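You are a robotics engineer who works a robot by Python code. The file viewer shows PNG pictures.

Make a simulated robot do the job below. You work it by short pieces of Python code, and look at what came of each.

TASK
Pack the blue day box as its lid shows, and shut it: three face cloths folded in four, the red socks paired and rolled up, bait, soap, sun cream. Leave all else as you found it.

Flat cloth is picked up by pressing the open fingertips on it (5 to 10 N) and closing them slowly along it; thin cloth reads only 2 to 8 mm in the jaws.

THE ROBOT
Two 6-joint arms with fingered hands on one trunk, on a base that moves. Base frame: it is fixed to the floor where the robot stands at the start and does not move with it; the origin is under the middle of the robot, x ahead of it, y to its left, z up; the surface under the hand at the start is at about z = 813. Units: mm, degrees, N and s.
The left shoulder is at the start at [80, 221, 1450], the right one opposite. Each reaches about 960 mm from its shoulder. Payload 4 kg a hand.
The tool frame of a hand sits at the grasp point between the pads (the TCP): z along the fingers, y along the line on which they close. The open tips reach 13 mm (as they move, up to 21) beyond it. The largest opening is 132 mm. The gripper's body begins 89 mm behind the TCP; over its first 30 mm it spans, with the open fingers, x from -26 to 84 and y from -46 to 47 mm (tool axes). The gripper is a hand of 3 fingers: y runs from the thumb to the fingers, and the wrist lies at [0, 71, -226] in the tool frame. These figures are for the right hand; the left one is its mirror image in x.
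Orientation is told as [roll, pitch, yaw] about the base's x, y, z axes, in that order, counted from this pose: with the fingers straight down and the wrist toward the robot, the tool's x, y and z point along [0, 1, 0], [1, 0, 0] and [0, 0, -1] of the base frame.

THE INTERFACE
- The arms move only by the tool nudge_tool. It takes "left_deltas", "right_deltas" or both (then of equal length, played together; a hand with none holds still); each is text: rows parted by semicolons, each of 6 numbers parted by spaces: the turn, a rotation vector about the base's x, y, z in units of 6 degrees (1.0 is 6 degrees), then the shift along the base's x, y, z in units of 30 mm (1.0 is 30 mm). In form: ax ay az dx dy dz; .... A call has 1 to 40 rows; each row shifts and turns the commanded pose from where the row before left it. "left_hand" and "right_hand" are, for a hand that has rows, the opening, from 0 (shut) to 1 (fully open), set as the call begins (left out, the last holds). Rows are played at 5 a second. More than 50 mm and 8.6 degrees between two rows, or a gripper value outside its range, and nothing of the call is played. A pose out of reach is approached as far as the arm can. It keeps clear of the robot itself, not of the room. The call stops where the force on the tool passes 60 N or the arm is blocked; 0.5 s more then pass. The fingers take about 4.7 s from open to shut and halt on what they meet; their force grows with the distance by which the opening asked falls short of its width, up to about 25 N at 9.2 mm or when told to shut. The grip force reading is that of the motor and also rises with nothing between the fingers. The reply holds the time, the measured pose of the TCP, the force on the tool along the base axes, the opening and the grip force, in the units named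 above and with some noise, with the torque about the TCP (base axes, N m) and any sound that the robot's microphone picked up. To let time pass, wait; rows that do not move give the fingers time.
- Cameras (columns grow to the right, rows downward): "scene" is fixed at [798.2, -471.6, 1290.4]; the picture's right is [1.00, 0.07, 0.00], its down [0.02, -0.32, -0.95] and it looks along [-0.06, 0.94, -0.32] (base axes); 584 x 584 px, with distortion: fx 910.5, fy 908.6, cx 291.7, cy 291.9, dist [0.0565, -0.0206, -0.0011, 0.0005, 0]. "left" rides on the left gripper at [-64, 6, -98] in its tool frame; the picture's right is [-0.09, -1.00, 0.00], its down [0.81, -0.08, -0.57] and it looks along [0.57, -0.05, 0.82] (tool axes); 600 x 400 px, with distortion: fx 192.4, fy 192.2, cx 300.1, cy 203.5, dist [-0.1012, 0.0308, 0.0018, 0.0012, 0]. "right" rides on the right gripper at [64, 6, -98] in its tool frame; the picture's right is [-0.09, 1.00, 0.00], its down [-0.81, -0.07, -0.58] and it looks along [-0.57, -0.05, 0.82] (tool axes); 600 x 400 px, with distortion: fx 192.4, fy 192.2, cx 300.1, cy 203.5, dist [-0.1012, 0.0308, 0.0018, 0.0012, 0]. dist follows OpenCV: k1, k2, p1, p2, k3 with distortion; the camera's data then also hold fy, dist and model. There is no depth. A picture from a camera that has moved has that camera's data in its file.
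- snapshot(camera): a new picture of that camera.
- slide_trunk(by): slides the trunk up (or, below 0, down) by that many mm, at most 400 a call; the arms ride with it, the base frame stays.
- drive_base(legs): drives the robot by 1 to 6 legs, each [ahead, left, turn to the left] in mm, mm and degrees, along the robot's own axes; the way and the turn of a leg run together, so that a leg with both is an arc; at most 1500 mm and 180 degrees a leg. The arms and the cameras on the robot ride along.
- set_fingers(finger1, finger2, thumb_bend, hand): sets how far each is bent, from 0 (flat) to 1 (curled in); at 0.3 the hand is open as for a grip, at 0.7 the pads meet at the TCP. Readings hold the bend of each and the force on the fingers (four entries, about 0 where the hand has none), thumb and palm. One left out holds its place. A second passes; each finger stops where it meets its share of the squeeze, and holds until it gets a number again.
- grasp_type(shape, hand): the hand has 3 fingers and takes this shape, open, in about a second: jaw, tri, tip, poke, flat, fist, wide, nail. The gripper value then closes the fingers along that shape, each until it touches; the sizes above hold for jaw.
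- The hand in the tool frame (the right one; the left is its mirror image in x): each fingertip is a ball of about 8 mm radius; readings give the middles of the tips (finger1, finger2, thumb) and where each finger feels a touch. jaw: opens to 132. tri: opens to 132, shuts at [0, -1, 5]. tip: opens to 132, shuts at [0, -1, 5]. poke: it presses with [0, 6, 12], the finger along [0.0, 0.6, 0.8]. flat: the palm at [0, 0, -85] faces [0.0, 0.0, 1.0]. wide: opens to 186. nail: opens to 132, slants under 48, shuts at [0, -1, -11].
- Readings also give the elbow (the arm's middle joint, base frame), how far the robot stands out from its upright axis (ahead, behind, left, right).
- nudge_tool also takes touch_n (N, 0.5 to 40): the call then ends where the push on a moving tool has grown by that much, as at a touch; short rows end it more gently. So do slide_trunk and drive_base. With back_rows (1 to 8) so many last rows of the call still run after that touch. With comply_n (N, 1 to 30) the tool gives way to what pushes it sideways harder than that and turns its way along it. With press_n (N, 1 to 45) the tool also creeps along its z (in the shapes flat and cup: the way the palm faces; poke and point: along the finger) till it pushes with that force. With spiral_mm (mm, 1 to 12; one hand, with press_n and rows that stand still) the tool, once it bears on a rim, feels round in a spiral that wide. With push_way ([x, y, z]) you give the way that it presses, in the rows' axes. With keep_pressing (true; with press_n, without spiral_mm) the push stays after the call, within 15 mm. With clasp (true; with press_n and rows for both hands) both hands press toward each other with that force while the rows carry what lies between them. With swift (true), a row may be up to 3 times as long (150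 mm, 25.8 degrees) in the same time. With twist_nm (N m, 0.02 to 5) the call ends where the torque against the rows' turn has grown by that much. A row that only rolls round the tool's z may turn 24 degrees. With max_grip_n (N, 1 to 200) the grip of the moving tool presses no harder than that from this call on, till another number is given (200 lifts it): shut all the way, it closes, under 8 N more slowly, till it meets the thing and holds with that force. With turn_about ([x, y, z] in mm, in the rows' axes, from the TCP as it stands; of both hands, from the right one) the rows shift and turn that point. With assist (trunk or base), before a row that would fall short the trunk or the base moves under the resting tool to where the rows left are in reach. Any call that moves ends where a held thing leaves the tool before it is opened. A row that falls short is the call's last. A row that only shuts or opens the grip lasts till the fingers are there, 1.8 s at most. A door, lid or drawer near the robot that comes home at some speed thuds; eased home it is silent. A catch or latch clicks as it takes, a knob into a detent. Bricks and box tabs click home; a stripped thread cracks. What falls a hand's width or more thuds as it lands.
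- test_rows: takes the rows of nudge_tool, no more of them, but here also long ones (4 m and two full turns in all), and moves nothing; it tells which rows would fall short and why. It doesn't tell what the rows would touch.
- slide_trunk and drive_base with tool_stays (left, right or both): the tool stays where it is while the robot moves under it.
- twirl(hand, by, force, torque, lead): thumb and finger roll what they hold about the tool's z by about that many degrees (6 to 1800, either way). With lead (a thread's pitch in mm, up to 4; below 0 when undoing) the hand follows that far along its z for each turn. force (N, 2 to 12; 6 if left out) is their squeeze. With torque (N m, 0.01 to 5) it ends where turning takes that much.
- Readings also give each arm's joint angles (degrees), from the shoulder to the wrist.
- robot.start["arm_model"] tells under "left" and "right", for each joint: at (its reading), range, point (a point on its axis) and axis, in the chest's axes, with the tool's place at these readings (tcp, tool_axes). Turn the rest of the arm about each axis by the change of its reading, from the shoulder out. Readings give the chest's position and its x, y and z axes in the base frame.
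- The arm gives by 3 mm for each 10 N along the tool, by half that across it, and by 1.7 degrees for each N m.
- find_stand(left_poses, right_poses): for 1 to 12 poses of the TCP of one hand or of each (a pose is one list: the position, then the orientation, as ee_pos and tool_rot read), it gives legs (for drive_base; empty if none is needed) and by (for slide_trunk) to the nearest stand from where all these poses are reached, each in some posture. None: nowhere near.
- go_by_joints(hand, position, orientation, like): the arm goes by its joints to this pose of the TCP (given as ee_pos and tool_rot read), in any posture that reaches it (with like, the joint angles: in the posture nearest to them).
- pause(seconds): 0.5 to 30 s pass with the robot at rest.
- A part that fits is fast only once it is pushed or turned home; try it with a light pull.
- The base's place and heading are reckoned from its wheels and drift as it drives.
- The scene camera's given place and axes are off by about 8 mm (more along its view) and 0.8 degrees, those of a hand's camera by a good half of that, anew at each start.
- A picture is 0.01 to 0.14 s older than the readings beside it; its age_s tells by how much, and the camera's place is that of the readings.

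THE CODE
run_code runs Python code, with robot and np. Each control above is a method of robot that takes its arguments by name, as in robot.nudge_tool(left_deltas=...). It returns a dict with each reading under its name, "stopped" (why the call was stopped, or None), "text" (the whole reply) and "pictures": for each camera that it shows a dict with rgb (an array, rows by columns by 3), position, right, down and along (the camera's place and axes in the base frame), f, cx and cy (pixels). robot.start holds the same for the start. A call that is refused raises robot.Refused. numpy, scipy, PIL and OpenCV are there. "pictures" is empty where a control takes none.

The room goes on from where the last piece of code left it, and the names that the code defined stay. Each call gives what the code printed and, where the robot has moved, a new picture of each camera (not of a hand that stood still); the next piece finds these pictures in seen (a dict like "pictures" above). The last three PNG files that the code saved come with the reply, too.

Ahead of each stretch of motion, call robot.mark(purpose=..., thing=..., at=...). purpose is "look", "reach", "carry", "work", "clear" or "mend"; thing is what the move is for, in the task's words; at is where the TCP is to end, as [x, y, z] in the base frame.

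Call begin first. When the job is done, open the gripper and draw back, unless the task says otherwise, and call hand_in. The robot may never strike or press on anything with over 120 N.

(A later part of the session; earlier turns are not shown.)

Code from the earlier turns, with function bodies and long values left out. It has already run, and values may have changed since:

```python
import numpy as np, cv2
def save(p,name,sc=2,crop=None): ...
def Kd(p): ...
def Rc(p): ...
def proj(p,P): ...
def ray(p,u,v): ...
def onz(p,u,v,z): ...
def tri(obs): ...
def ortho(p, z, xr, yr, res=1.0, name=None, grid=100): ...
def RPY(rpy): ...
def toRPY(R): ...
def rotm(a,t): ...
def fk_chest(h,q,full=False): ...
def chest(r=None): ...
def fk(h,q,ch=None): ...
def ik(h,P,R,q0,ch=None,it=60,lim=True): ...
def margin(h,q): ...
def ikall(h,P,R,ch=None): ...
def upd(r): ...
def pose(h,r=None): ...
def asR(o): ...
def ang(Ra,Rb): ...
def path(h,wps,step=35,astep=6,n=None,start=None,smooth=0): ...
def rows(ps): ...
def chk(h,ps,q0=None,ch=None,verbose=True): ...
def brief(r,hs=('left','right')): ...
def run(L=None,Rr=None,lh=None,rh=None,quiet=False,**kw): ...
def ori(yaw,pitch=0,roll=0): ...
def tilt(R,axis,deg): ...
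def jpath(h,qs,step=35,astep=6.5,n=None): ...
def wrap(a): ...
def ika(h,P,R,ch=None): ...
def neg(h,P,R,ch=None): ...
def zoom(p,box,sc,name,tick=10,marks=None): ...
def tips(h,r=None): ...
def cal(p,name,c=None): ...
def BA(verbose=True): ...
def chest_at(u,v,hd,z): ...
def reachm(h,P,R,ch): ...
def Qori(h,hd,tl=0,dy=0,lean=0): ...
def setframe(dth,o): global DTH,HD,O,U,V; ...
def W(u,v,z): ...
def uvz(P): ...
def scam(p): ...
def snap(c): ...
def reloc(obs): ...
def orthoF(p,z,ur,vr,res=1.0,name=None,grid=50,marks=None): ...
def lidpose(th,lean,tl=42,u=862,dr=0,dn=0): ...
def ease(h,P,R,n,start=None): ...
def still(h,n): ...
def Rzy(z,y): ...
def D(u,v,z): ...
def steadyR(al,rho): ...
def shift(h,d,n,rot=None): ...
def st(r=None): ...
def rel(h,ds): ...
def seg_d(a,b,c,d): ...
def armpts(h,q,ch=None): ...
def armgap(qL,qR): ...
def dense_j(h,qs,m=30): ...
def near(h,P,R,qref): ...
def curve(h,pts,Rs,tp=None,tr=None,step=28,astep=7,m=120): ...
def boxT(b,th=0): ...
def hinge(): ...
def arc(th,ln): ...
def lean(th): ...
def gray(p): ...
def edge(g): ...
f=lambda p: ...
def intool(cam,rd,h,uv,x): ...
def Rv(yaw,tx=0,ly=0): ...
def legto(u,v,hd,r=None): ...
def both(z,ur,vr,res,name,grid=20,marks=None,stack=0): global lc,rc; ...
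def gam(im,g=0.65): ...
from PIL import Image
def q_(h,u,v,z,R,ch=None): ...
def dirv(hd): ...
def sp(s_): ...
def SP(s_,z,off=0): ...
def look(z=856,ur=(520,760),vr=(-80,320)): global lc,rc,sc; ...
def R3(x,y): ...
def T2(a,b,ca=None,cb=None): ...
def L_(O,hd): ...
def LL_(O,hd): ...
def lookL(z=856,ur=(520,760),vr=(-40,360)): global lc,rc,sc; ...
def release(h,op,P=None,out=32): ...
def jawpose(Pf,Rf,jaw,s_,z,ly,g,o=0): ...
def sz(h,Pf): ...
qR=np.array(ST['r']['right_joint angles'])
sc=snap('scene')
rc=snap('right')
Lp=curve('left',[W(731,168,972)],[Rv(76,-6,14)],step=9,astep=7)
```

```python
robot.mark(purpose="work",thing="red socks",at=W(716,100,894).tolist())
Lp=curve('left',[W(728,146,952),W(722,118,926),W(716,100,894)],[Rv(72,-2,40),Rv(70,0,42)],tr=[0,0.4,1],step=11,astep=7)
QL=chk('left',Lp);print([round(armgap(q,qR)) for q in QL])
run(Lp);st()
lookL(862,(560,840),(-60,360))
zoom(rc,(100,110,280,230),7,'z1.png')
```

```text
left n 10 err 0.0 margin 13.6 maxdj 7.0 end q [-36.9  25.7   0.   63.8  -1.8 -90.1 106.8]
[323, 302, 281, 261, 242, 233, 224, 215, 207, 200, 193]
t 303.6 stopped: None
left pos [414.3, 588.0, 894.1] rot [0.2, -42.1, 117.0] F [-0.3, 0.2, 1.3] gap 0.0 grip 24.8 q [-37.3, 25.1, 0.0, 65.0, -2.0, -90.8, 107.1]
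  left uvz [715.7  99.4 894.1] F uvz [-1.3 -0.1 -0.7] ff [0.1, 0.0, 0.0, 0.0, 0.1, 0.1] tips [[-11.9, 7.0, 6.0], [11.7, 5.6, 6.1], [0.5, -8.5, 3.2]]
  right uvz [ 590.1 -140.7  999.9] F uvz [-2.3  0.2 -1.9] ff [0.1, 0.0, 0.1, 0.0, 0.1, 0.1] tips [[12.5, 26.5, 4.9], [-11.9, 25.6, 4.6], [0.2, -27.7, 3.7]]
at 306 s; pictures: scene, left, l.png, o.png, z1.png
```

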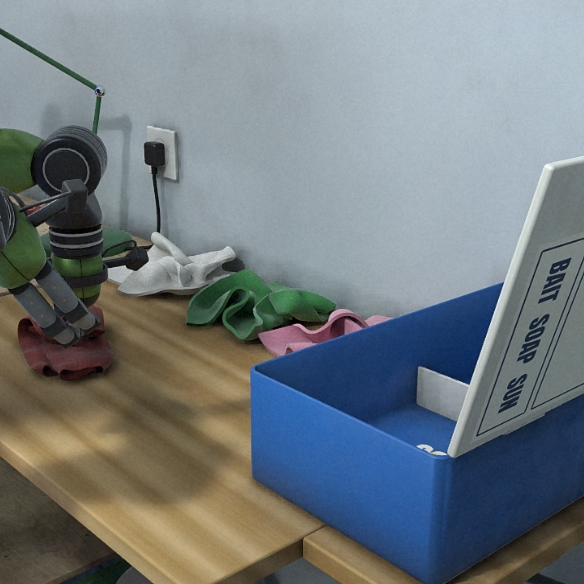

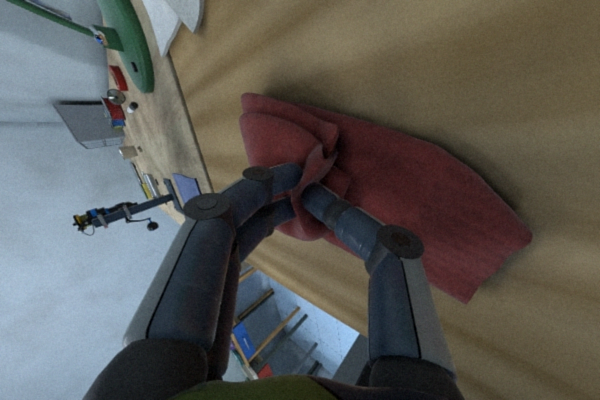

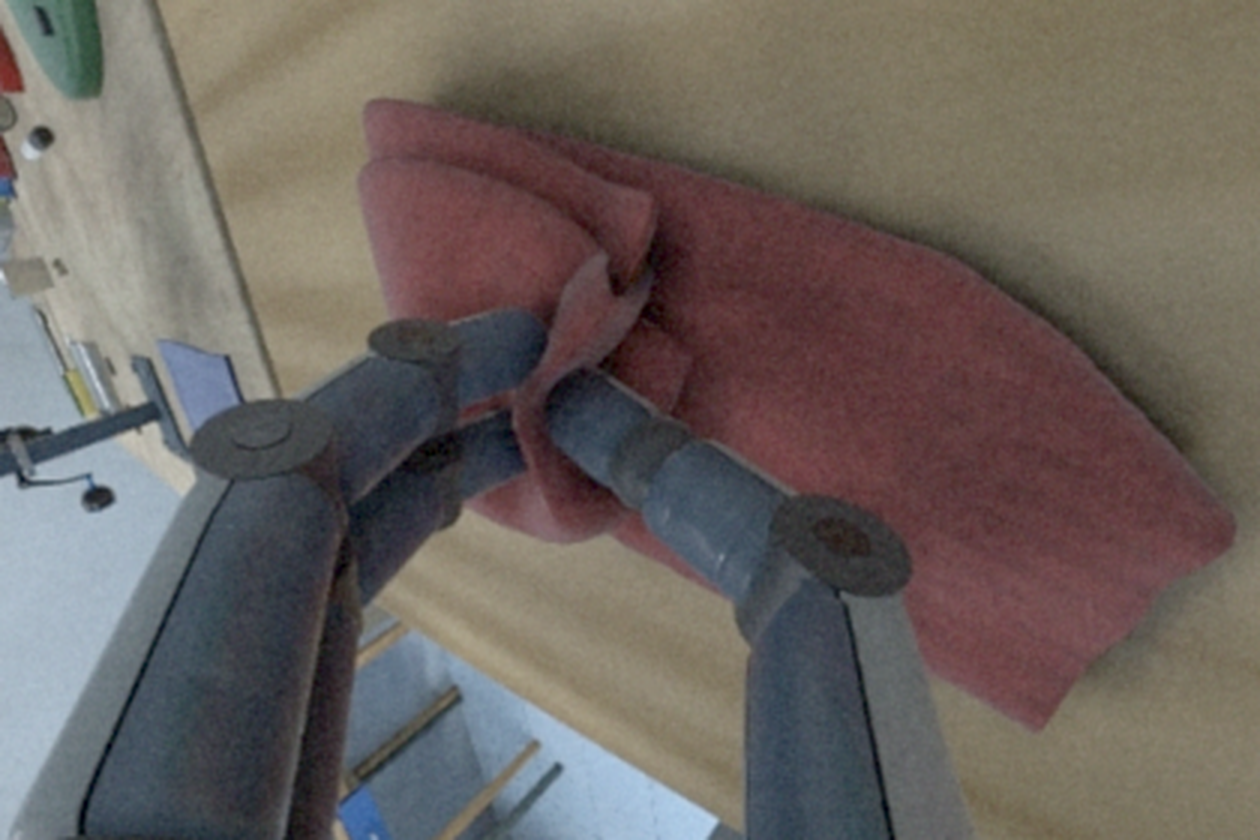

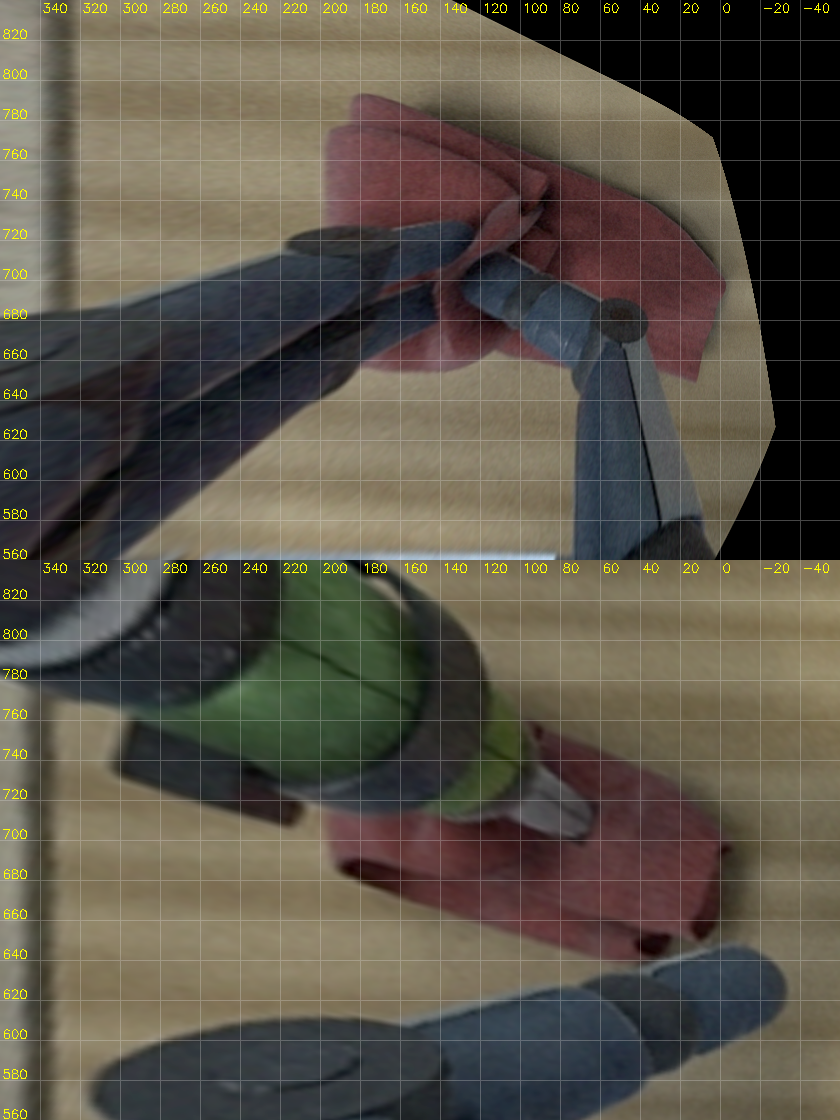

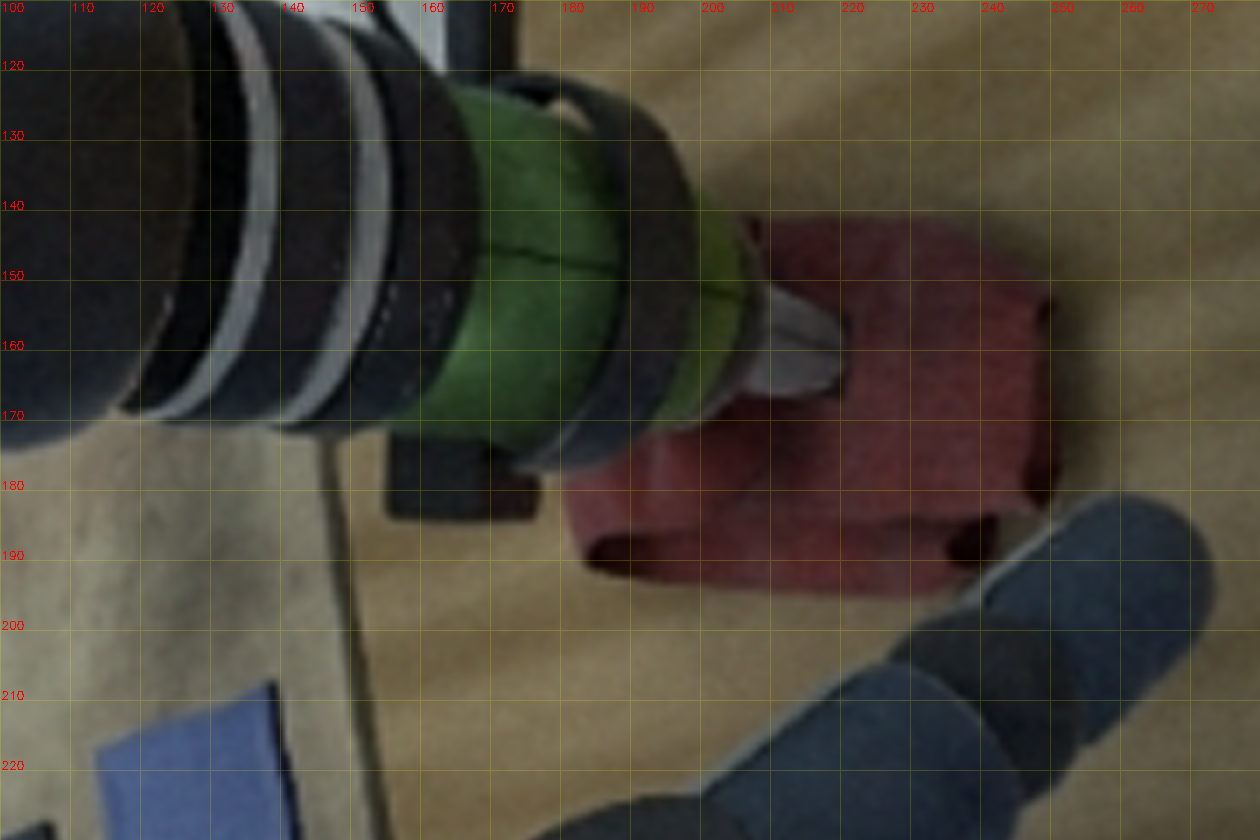

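```python
robot.mark(purpose="work",thing="red socks",at=W(728,142,890).tolist())
Lp=curve('left',[W(721,118,890),W(728,142,890)],[Rv(72,0,44)],step=9,astep=7)
run(Lp,quiet=True);st()
lookL(862,(560,840),(-60,360))
zoom(rc,(100,110,280,230),7,'z1.png')
```

```text
left uvz [727.5 142.4 890. ] F uvz [-1.1 -1.3 -0.6] ff [0.0, 0.1, 0.1, 0.0, 0.0, 0.0] tips [[-11.9, 7.0, 6.0], [11.7, 5.6, 6.1], [0.5, -8.5, 3.2]]
  right uvz [ 590.  -140.5 1000. ] F uvz [-2.4 -0.  -1.5] ff [0.1, 0.0, 0.0, 0.1, 0.0, 0.1] tips [[12.5, 26.5, 4.9], [-11.9, 25.6, 4.6], [0.2, -27.7, 3.7]]
at 308 s; pictures: scene, left, l.png, o.png, z1.png
```

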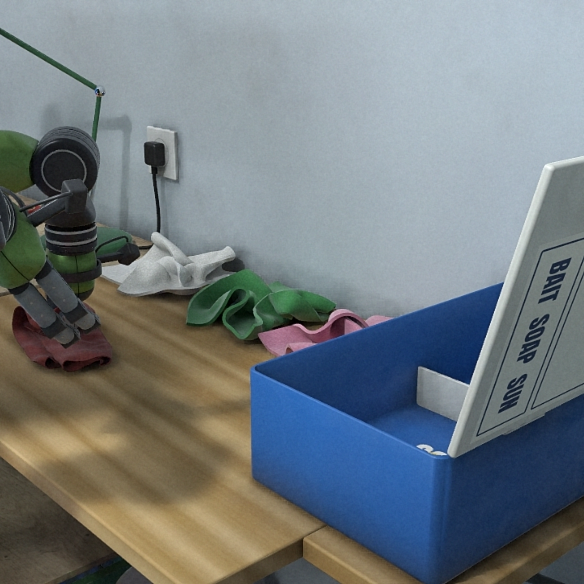

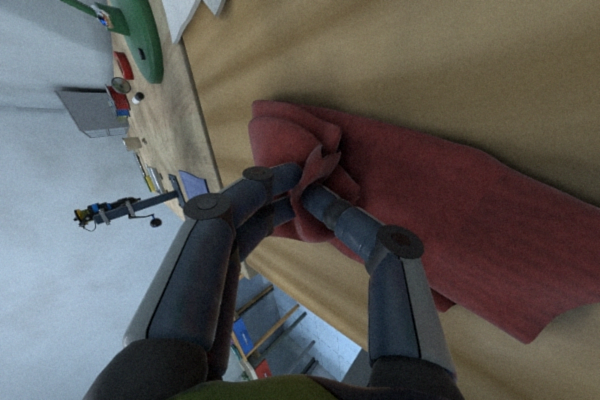

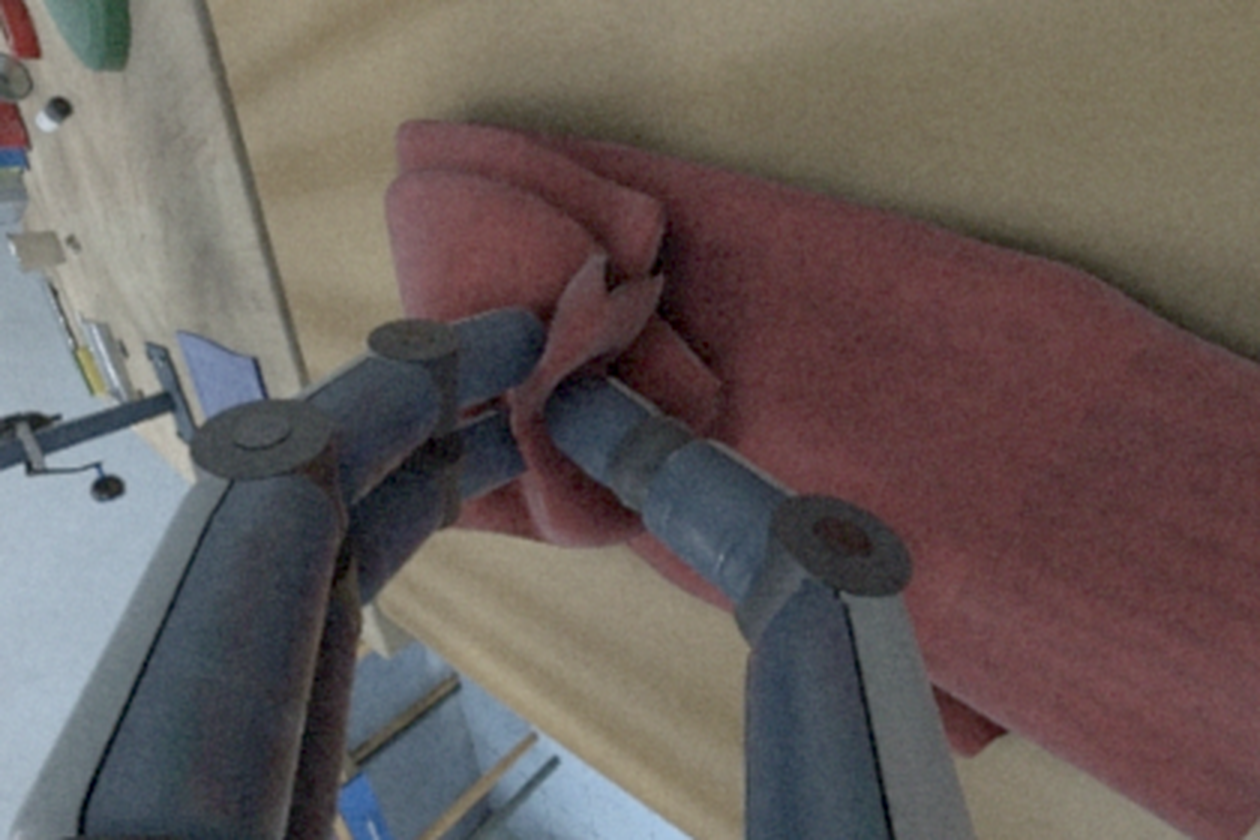

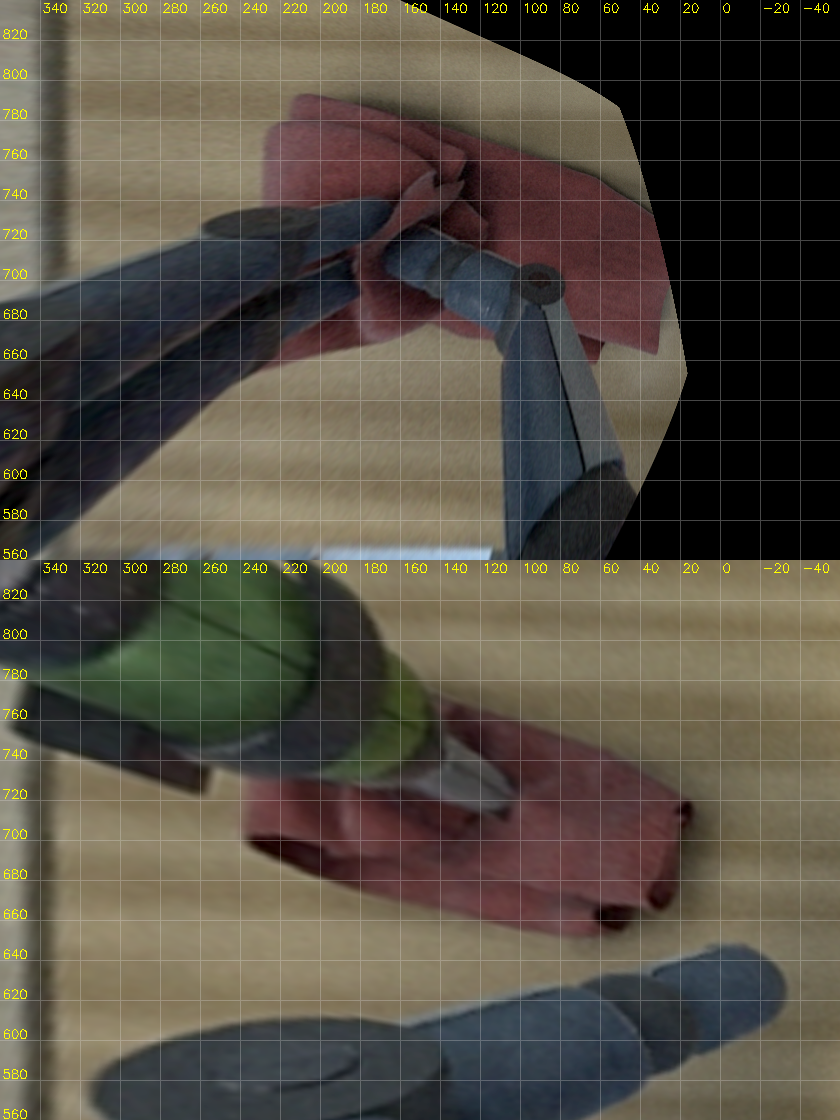

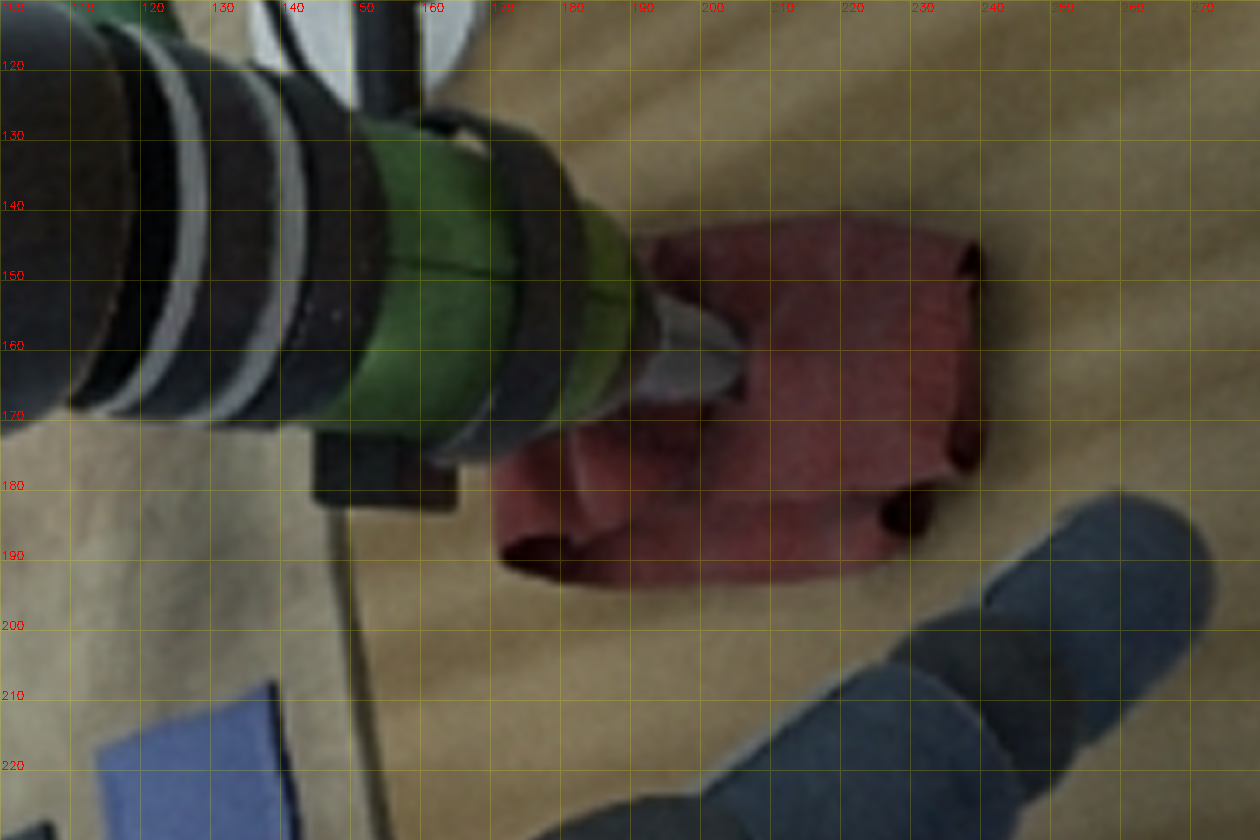

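```python
release('left',0.2,out=36)
robot.mark(purpose="reach",thing="red socks",at=W(765,195,935).tolist())
Lp=curve('left',[W(728,128,940),W(745,170,948),W(765,195,935)],[Rv(80,-12,0)],step=16,astep=7)
QL=chk('left',Lp)
run(Lp,lh=0.3);st()
lookL(866,(560,840),(-60,360))
zoom(rc,(100,110,280,230),7,'z1.png')
```

```text
left n 7 err 0.0 margin 18.0 maxdj 7.1 end q [ -6.8  16.1   0.   85.7  40.7 -92.1  87.6]
t 312.2 stopped: None
left pos [377.6, 689.7, 935.0] rot [-12.0, -0.2, 127.2] F [-0.3, 1.0, 1.9] gap 38.8 grip 0.1 q [-7.2, 15.6, 0.0, 87.0, 40.3, -92.3, 88.1]
  left uvz [765.5 195.4 935. ] F uvz [-0.7  0.5 -0.1] ff [0.0, 0.1, 0.0, 0.0, 0.0, 0.0] tips [[-12.1, 27.3, 5.8], [11.6, 26.9, 5.9], [0.2, -28.9, 4.4]]
  right uvz [ 590.1 -139.9 1000.1] F uvz [-2.3 -0.1 -1.5] ff [0.0, 0.0, 0.1, 0.1, 0.0, 0.0] tips [[12.5, 26.5, 4.9], [-11.9, 25.6, 4.6], [0.2, -27.7, 3.7]]
at 312 s; pictures: scene, left, l.png, o.png, z1.png
```

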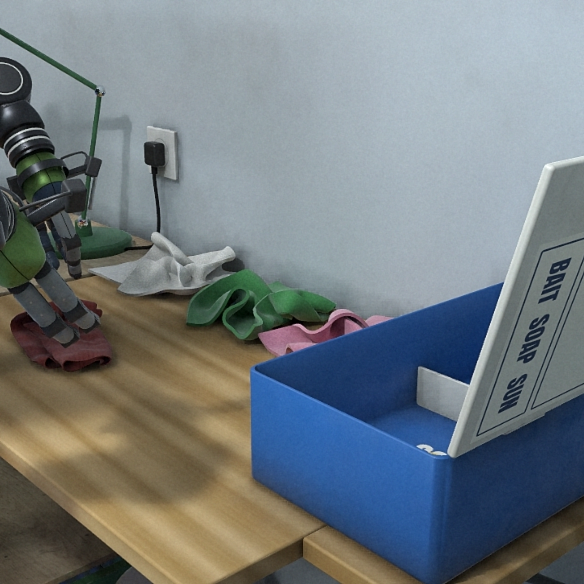

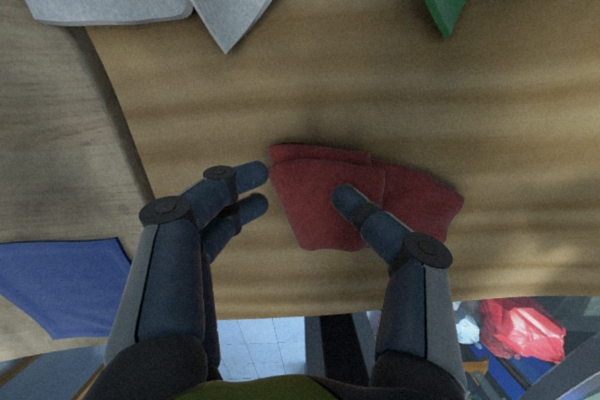

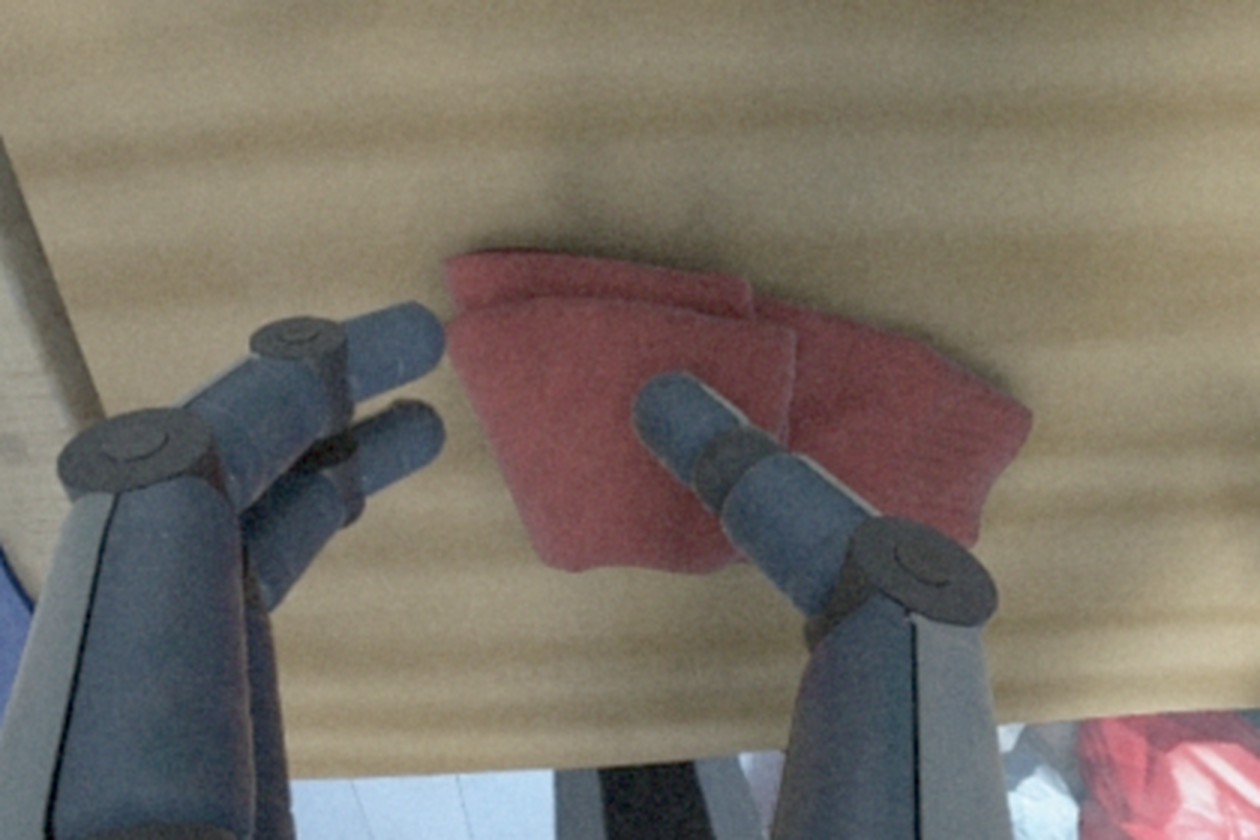

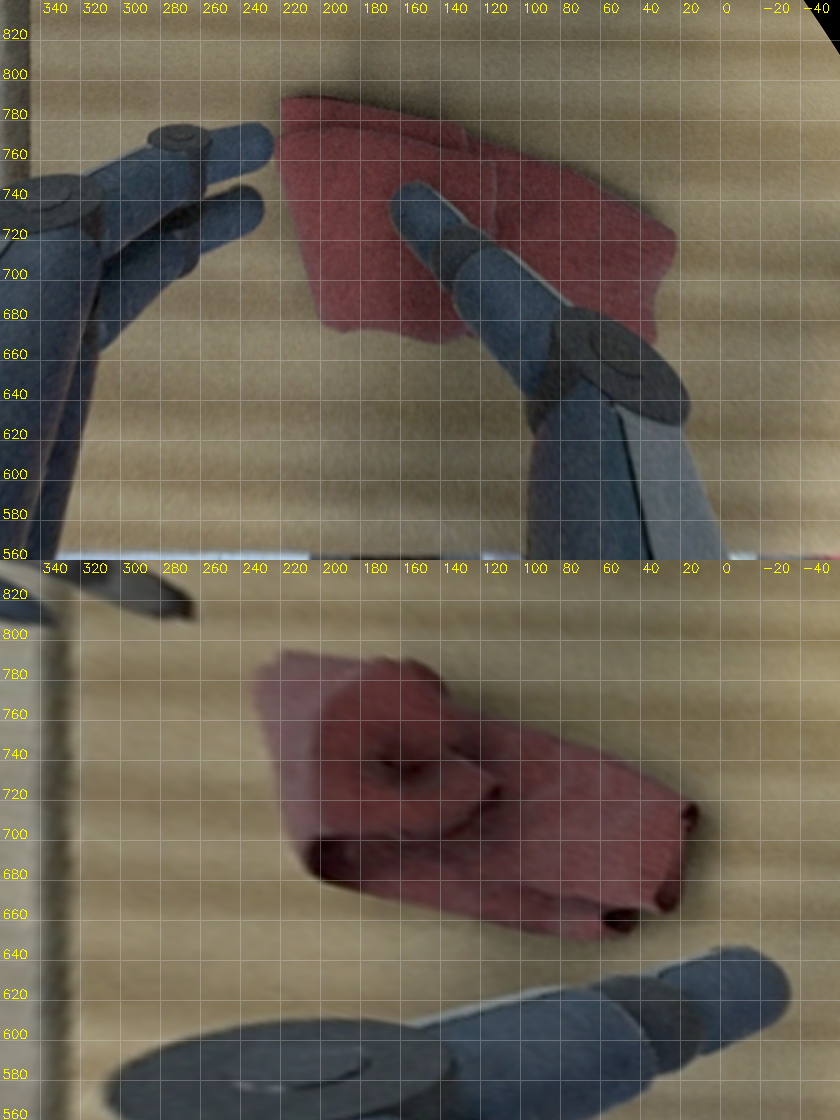

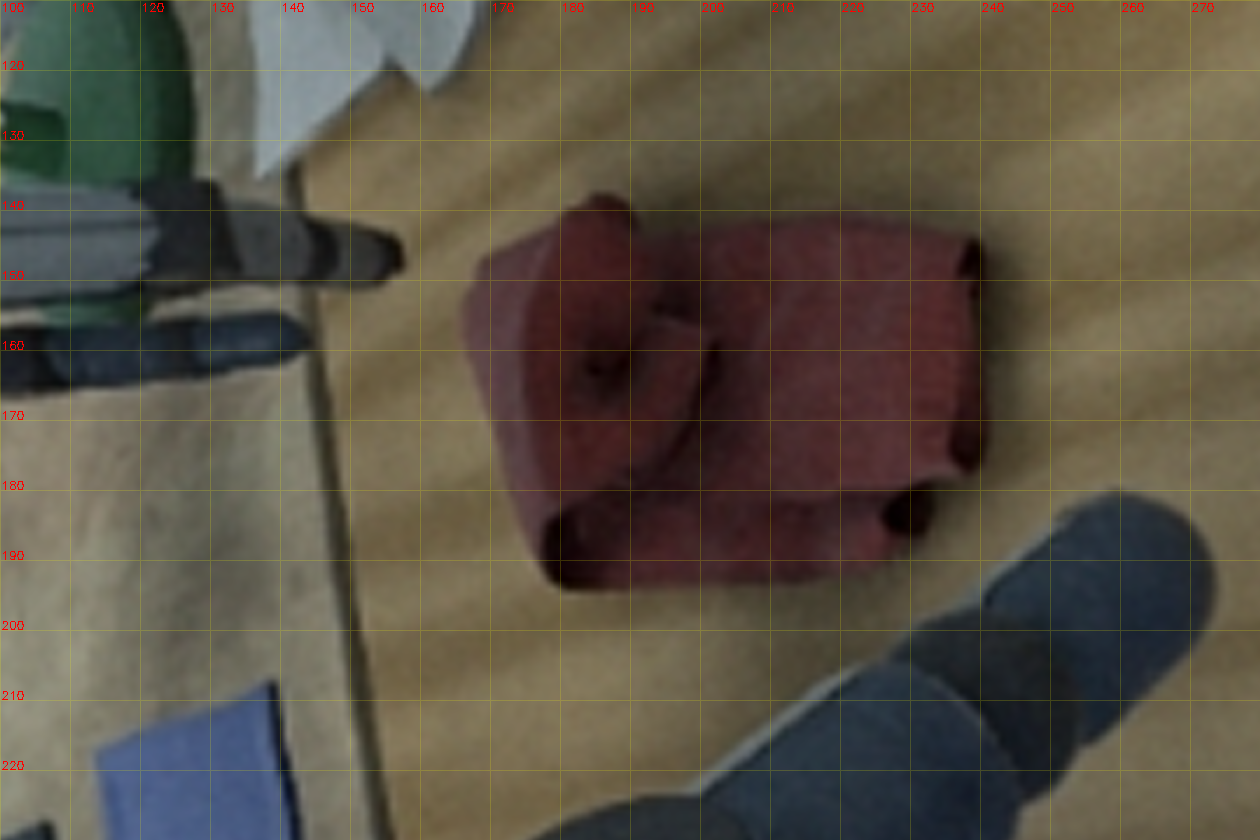

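```python
Pl,Rl=LL_((728,210),-86)
robot.mark(purpose="work",thing="red socks",at=Pl(19,868).tolist())
Lp=curve('left',[Pl(19,908,8),Pl(19,871)],[Rl(-4)],step=17)
QL=chk('left',Lp)
run(Lp,lh=0.34,quiet=True)
run(still('left',3),press_n=8,quiet=True);st();print(sz('left',Pl))
lc=snap('left');Image.fromarray(gam(lc['rgb'][60:340,120:540])).resize((840,560),Image.LANCZOS).save('l0.png')
dd=np.r_[dirv(-86),0]
run(rel('left',[tuple(dd*k) for k in (1,3.5,6,9,12,15,17,19,20,20)]),lh=0,press_n=9);st();print(sz('left',Pl))
lookL(866,(560,840),(-60,360))
zoom(rc,(100,110,280,230),7,'z1.png')
```

```text
left n 5 err 0.0 margin 23.0 maxdj 3.6 end q [ -6.5  14.7   0.   77.1  43.4 -84.1  98.9]
  left uvz [729.9 191.2 877.6] F uvz [0.8 0.6 8.1] ff [0.1, 0.0, 0.0, 0.0, 0.0, 0.1] tips [[-12.2, 30.2, 5.0], [12.7, 30.4, 5.5], [0.4, -31.1, 4.3]]
  right uvz [ 589.6 -140.1 1000.3] F uvz [-2.3 -0.1 -1.7] ff [0.1, 0.0, 0.0, 0.1, 0.1, 0.0] tips [[12.5, 26.5, 4.9], [-11.9, 25.6, 4.6], [0.2, -27.7, 3.7]]
[(-10.8, 870.2), (-10.9, 869.7), (50.3, 875.8)]
t 317.8 stopped: None
left pos [372.3, 647.8, 876.6] rot [0.0, 4.3, 141.4] F [0.4, 1.7, 7.9] gap 11.0 grip 24.8 q [-8.9, 14.7, 0.0, 78.3, 43.2, -83.1, 101.4]
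  left uvz [731.1 170.8 876.6] F uvz [0.3 0.4 5.9] ff [0.0, 0.0, 0.1, 0.1, 0.1, 0.0] tips [[-12.2, 1.9, 3.5], [12.1, 0.0, 3.8], [0.1, -22.8, 1.3]]
  right uvz [ 589.8 -140.3 1000.2] F uvz [-2.2 -0.1 -1.5] ff [0.0, 0.0, 0.0, 0.0, 0.0, 0.0] tips [[12.5, 26.5, 4.9], [-11.9, 25.6, 4.6], [0.2, -27.7, 3.7]]
[(37.7, 873.0), (39.6, 872.8), (62.2, 877.0)]
at 320 s; pictures: scene, left, l.png, o.png, z1.png
```

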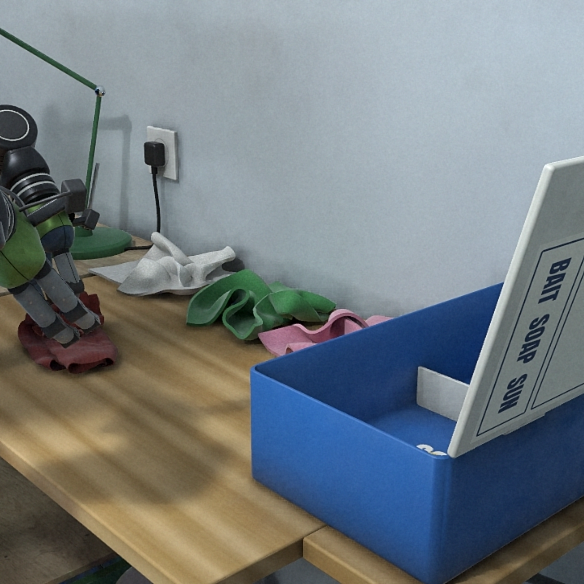

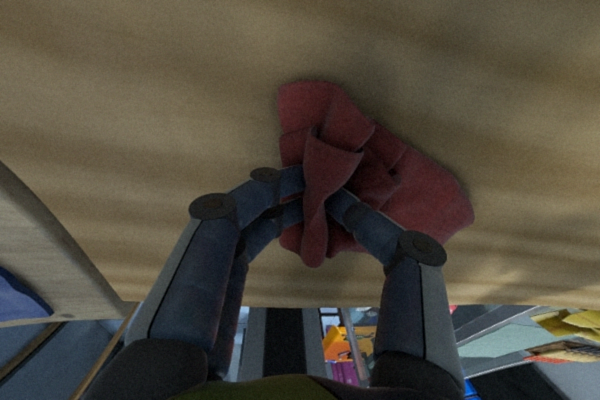

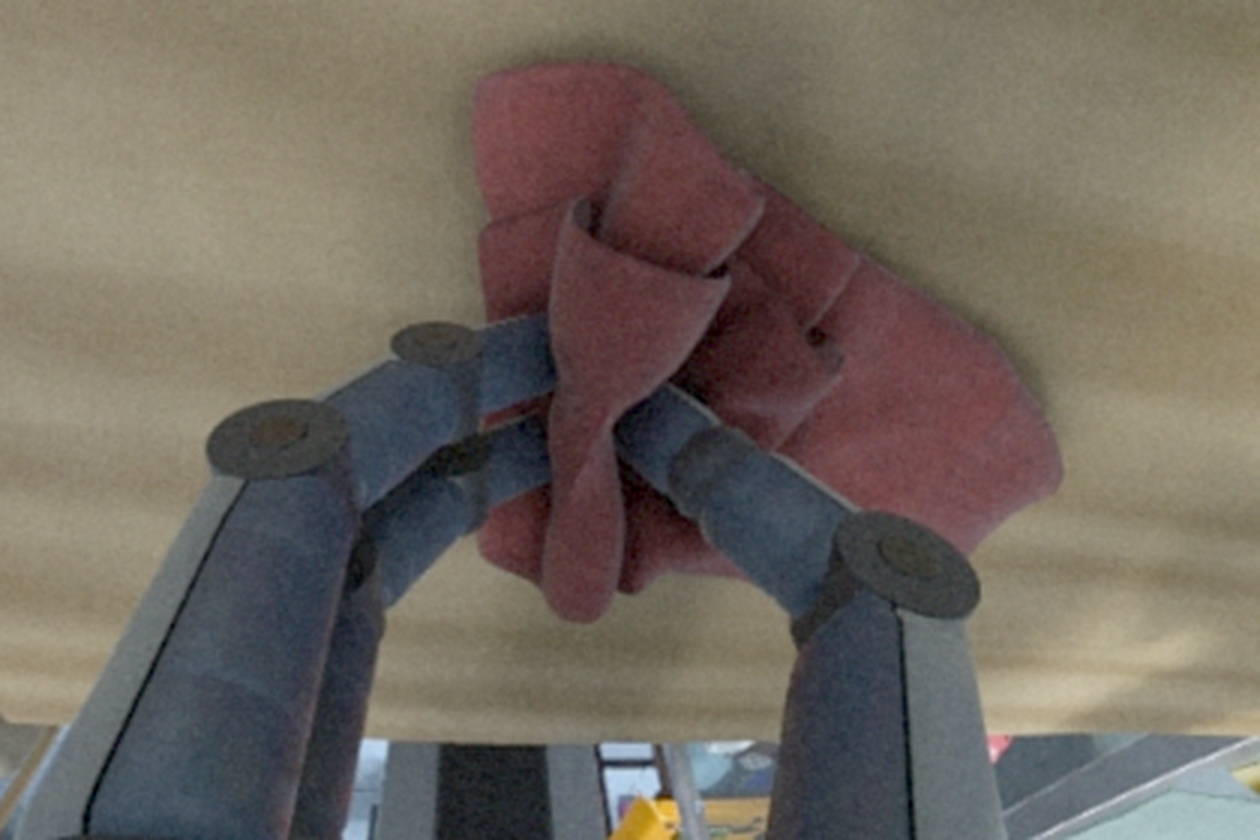

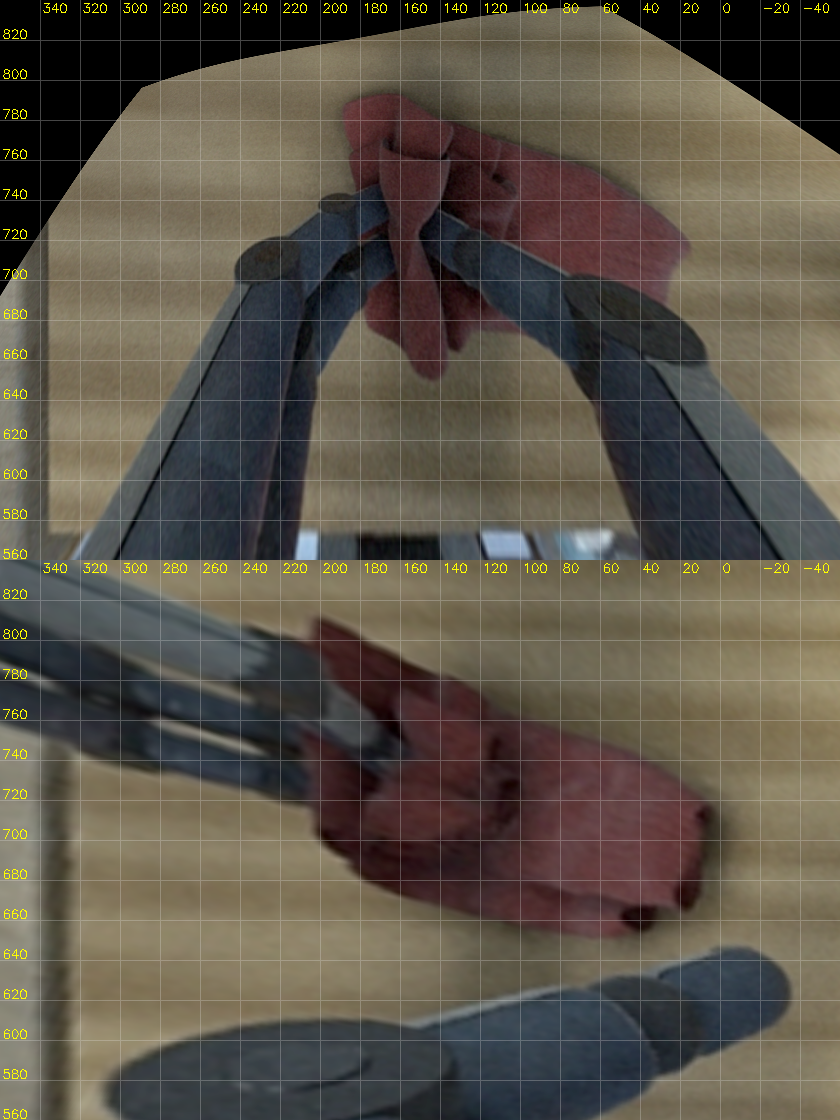

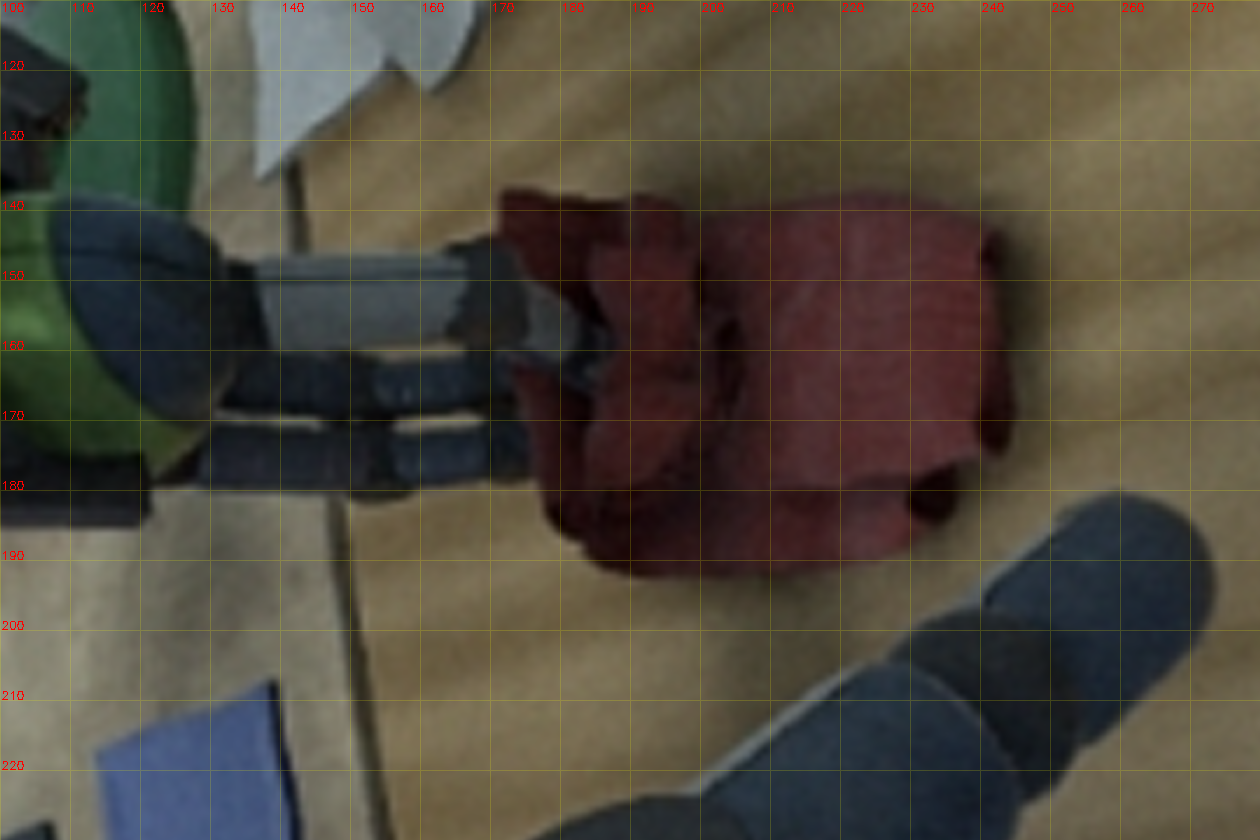

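```python
robot.mark(purpose="work",thing="red socks",at=W(708,58,897).tolist())
Lp=curve('left',[W(730,160,903),W(724,126,926),W(714,86,920),W(708,58,897)],[Rv(88,0,20),Rv(78,0,44)],tr=[0,0.45,1],step=13,astep=6)
QL=chk('left',Lp);print([round(armgap(q,qR)) for q in QL],[round(margin('left',q)) for q in QL])
Rp=path('right',[(W(585,-185,1000),pose('right')[1])],n=5)
QR=chk('right',Rp);print(round(armgap(QL[-1],QR[-1])))
```

```text
left n 12 err 0.0 margin 22.4 maxdj 6.8 end q [-40.9  33.4   0.   51.   -3.4 -86.4 119.1]
[352, 341, 328, 313, 297, 280, 261, 243, 224, 206, 189, 172, 156] [32, 30, 28, 26, 24, 23, 22, 23, 23, 23, 24, 26, 29]
right n 5 err 0.0 margin 12.5 maxdj 1.8 end q [  45.8  -17.8    0.   120.7   73.1 -102.5   65.7]
190
at 320 s; pictures: none, as the robot has not moved
```

```python
Rp=path('right',[(W(580,-195,995),pose('right')[1])],n=5)
run(Lp,Rp);st()
lookL(866,(560,840),(-60,360))
zoom(rc,(100,110,280,230),7,'z1.png')
```

```text
t 328.0 stopped: None
left pos [438.6, 554.1, 894.3] rot [0.0, -44.5, 125.0] F [-0.2, -0.3, 1.2] gap 9.5 grip 24.5 q [-41.4, 32.6, 0.0, 52.2, -4.0, -86.9, 119.4]
right pos [538.2, 289.7, 995.0] rot [35.1, 23.2, -51.9] F [-2.3, -2.0, -0.7] gap 35.2 grip 0.0 q [48.7, -17.8, 0.0, 120.1, 73.6, -104.8, 64.2]
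  left uvz [707.4  58.5 894.3] F uvz [-1.6 -0.5 -0.8] ff [0.1, 0.1, 0.0, 0.0, 0.1, 0.1] tips [[-12.1, 3.0, 5.1], [11.3, 0.6, 4.6], [-0.1, -20.1, 0.6]]
  right uvz [ 580.9 -194.2  995. ] F uvz [-2.9  1.3 -1.5] ff [0.1, 0.0, 0.0, 0.0, 0.1, 0.1] tips [[12.5, 26.5, 4.9], [-11.9, 25.6, 4.6], [0.2, -27.7, 3.7]]
at 328 s; pictures: scene, right, left, l.png, o.png, z1.png
```

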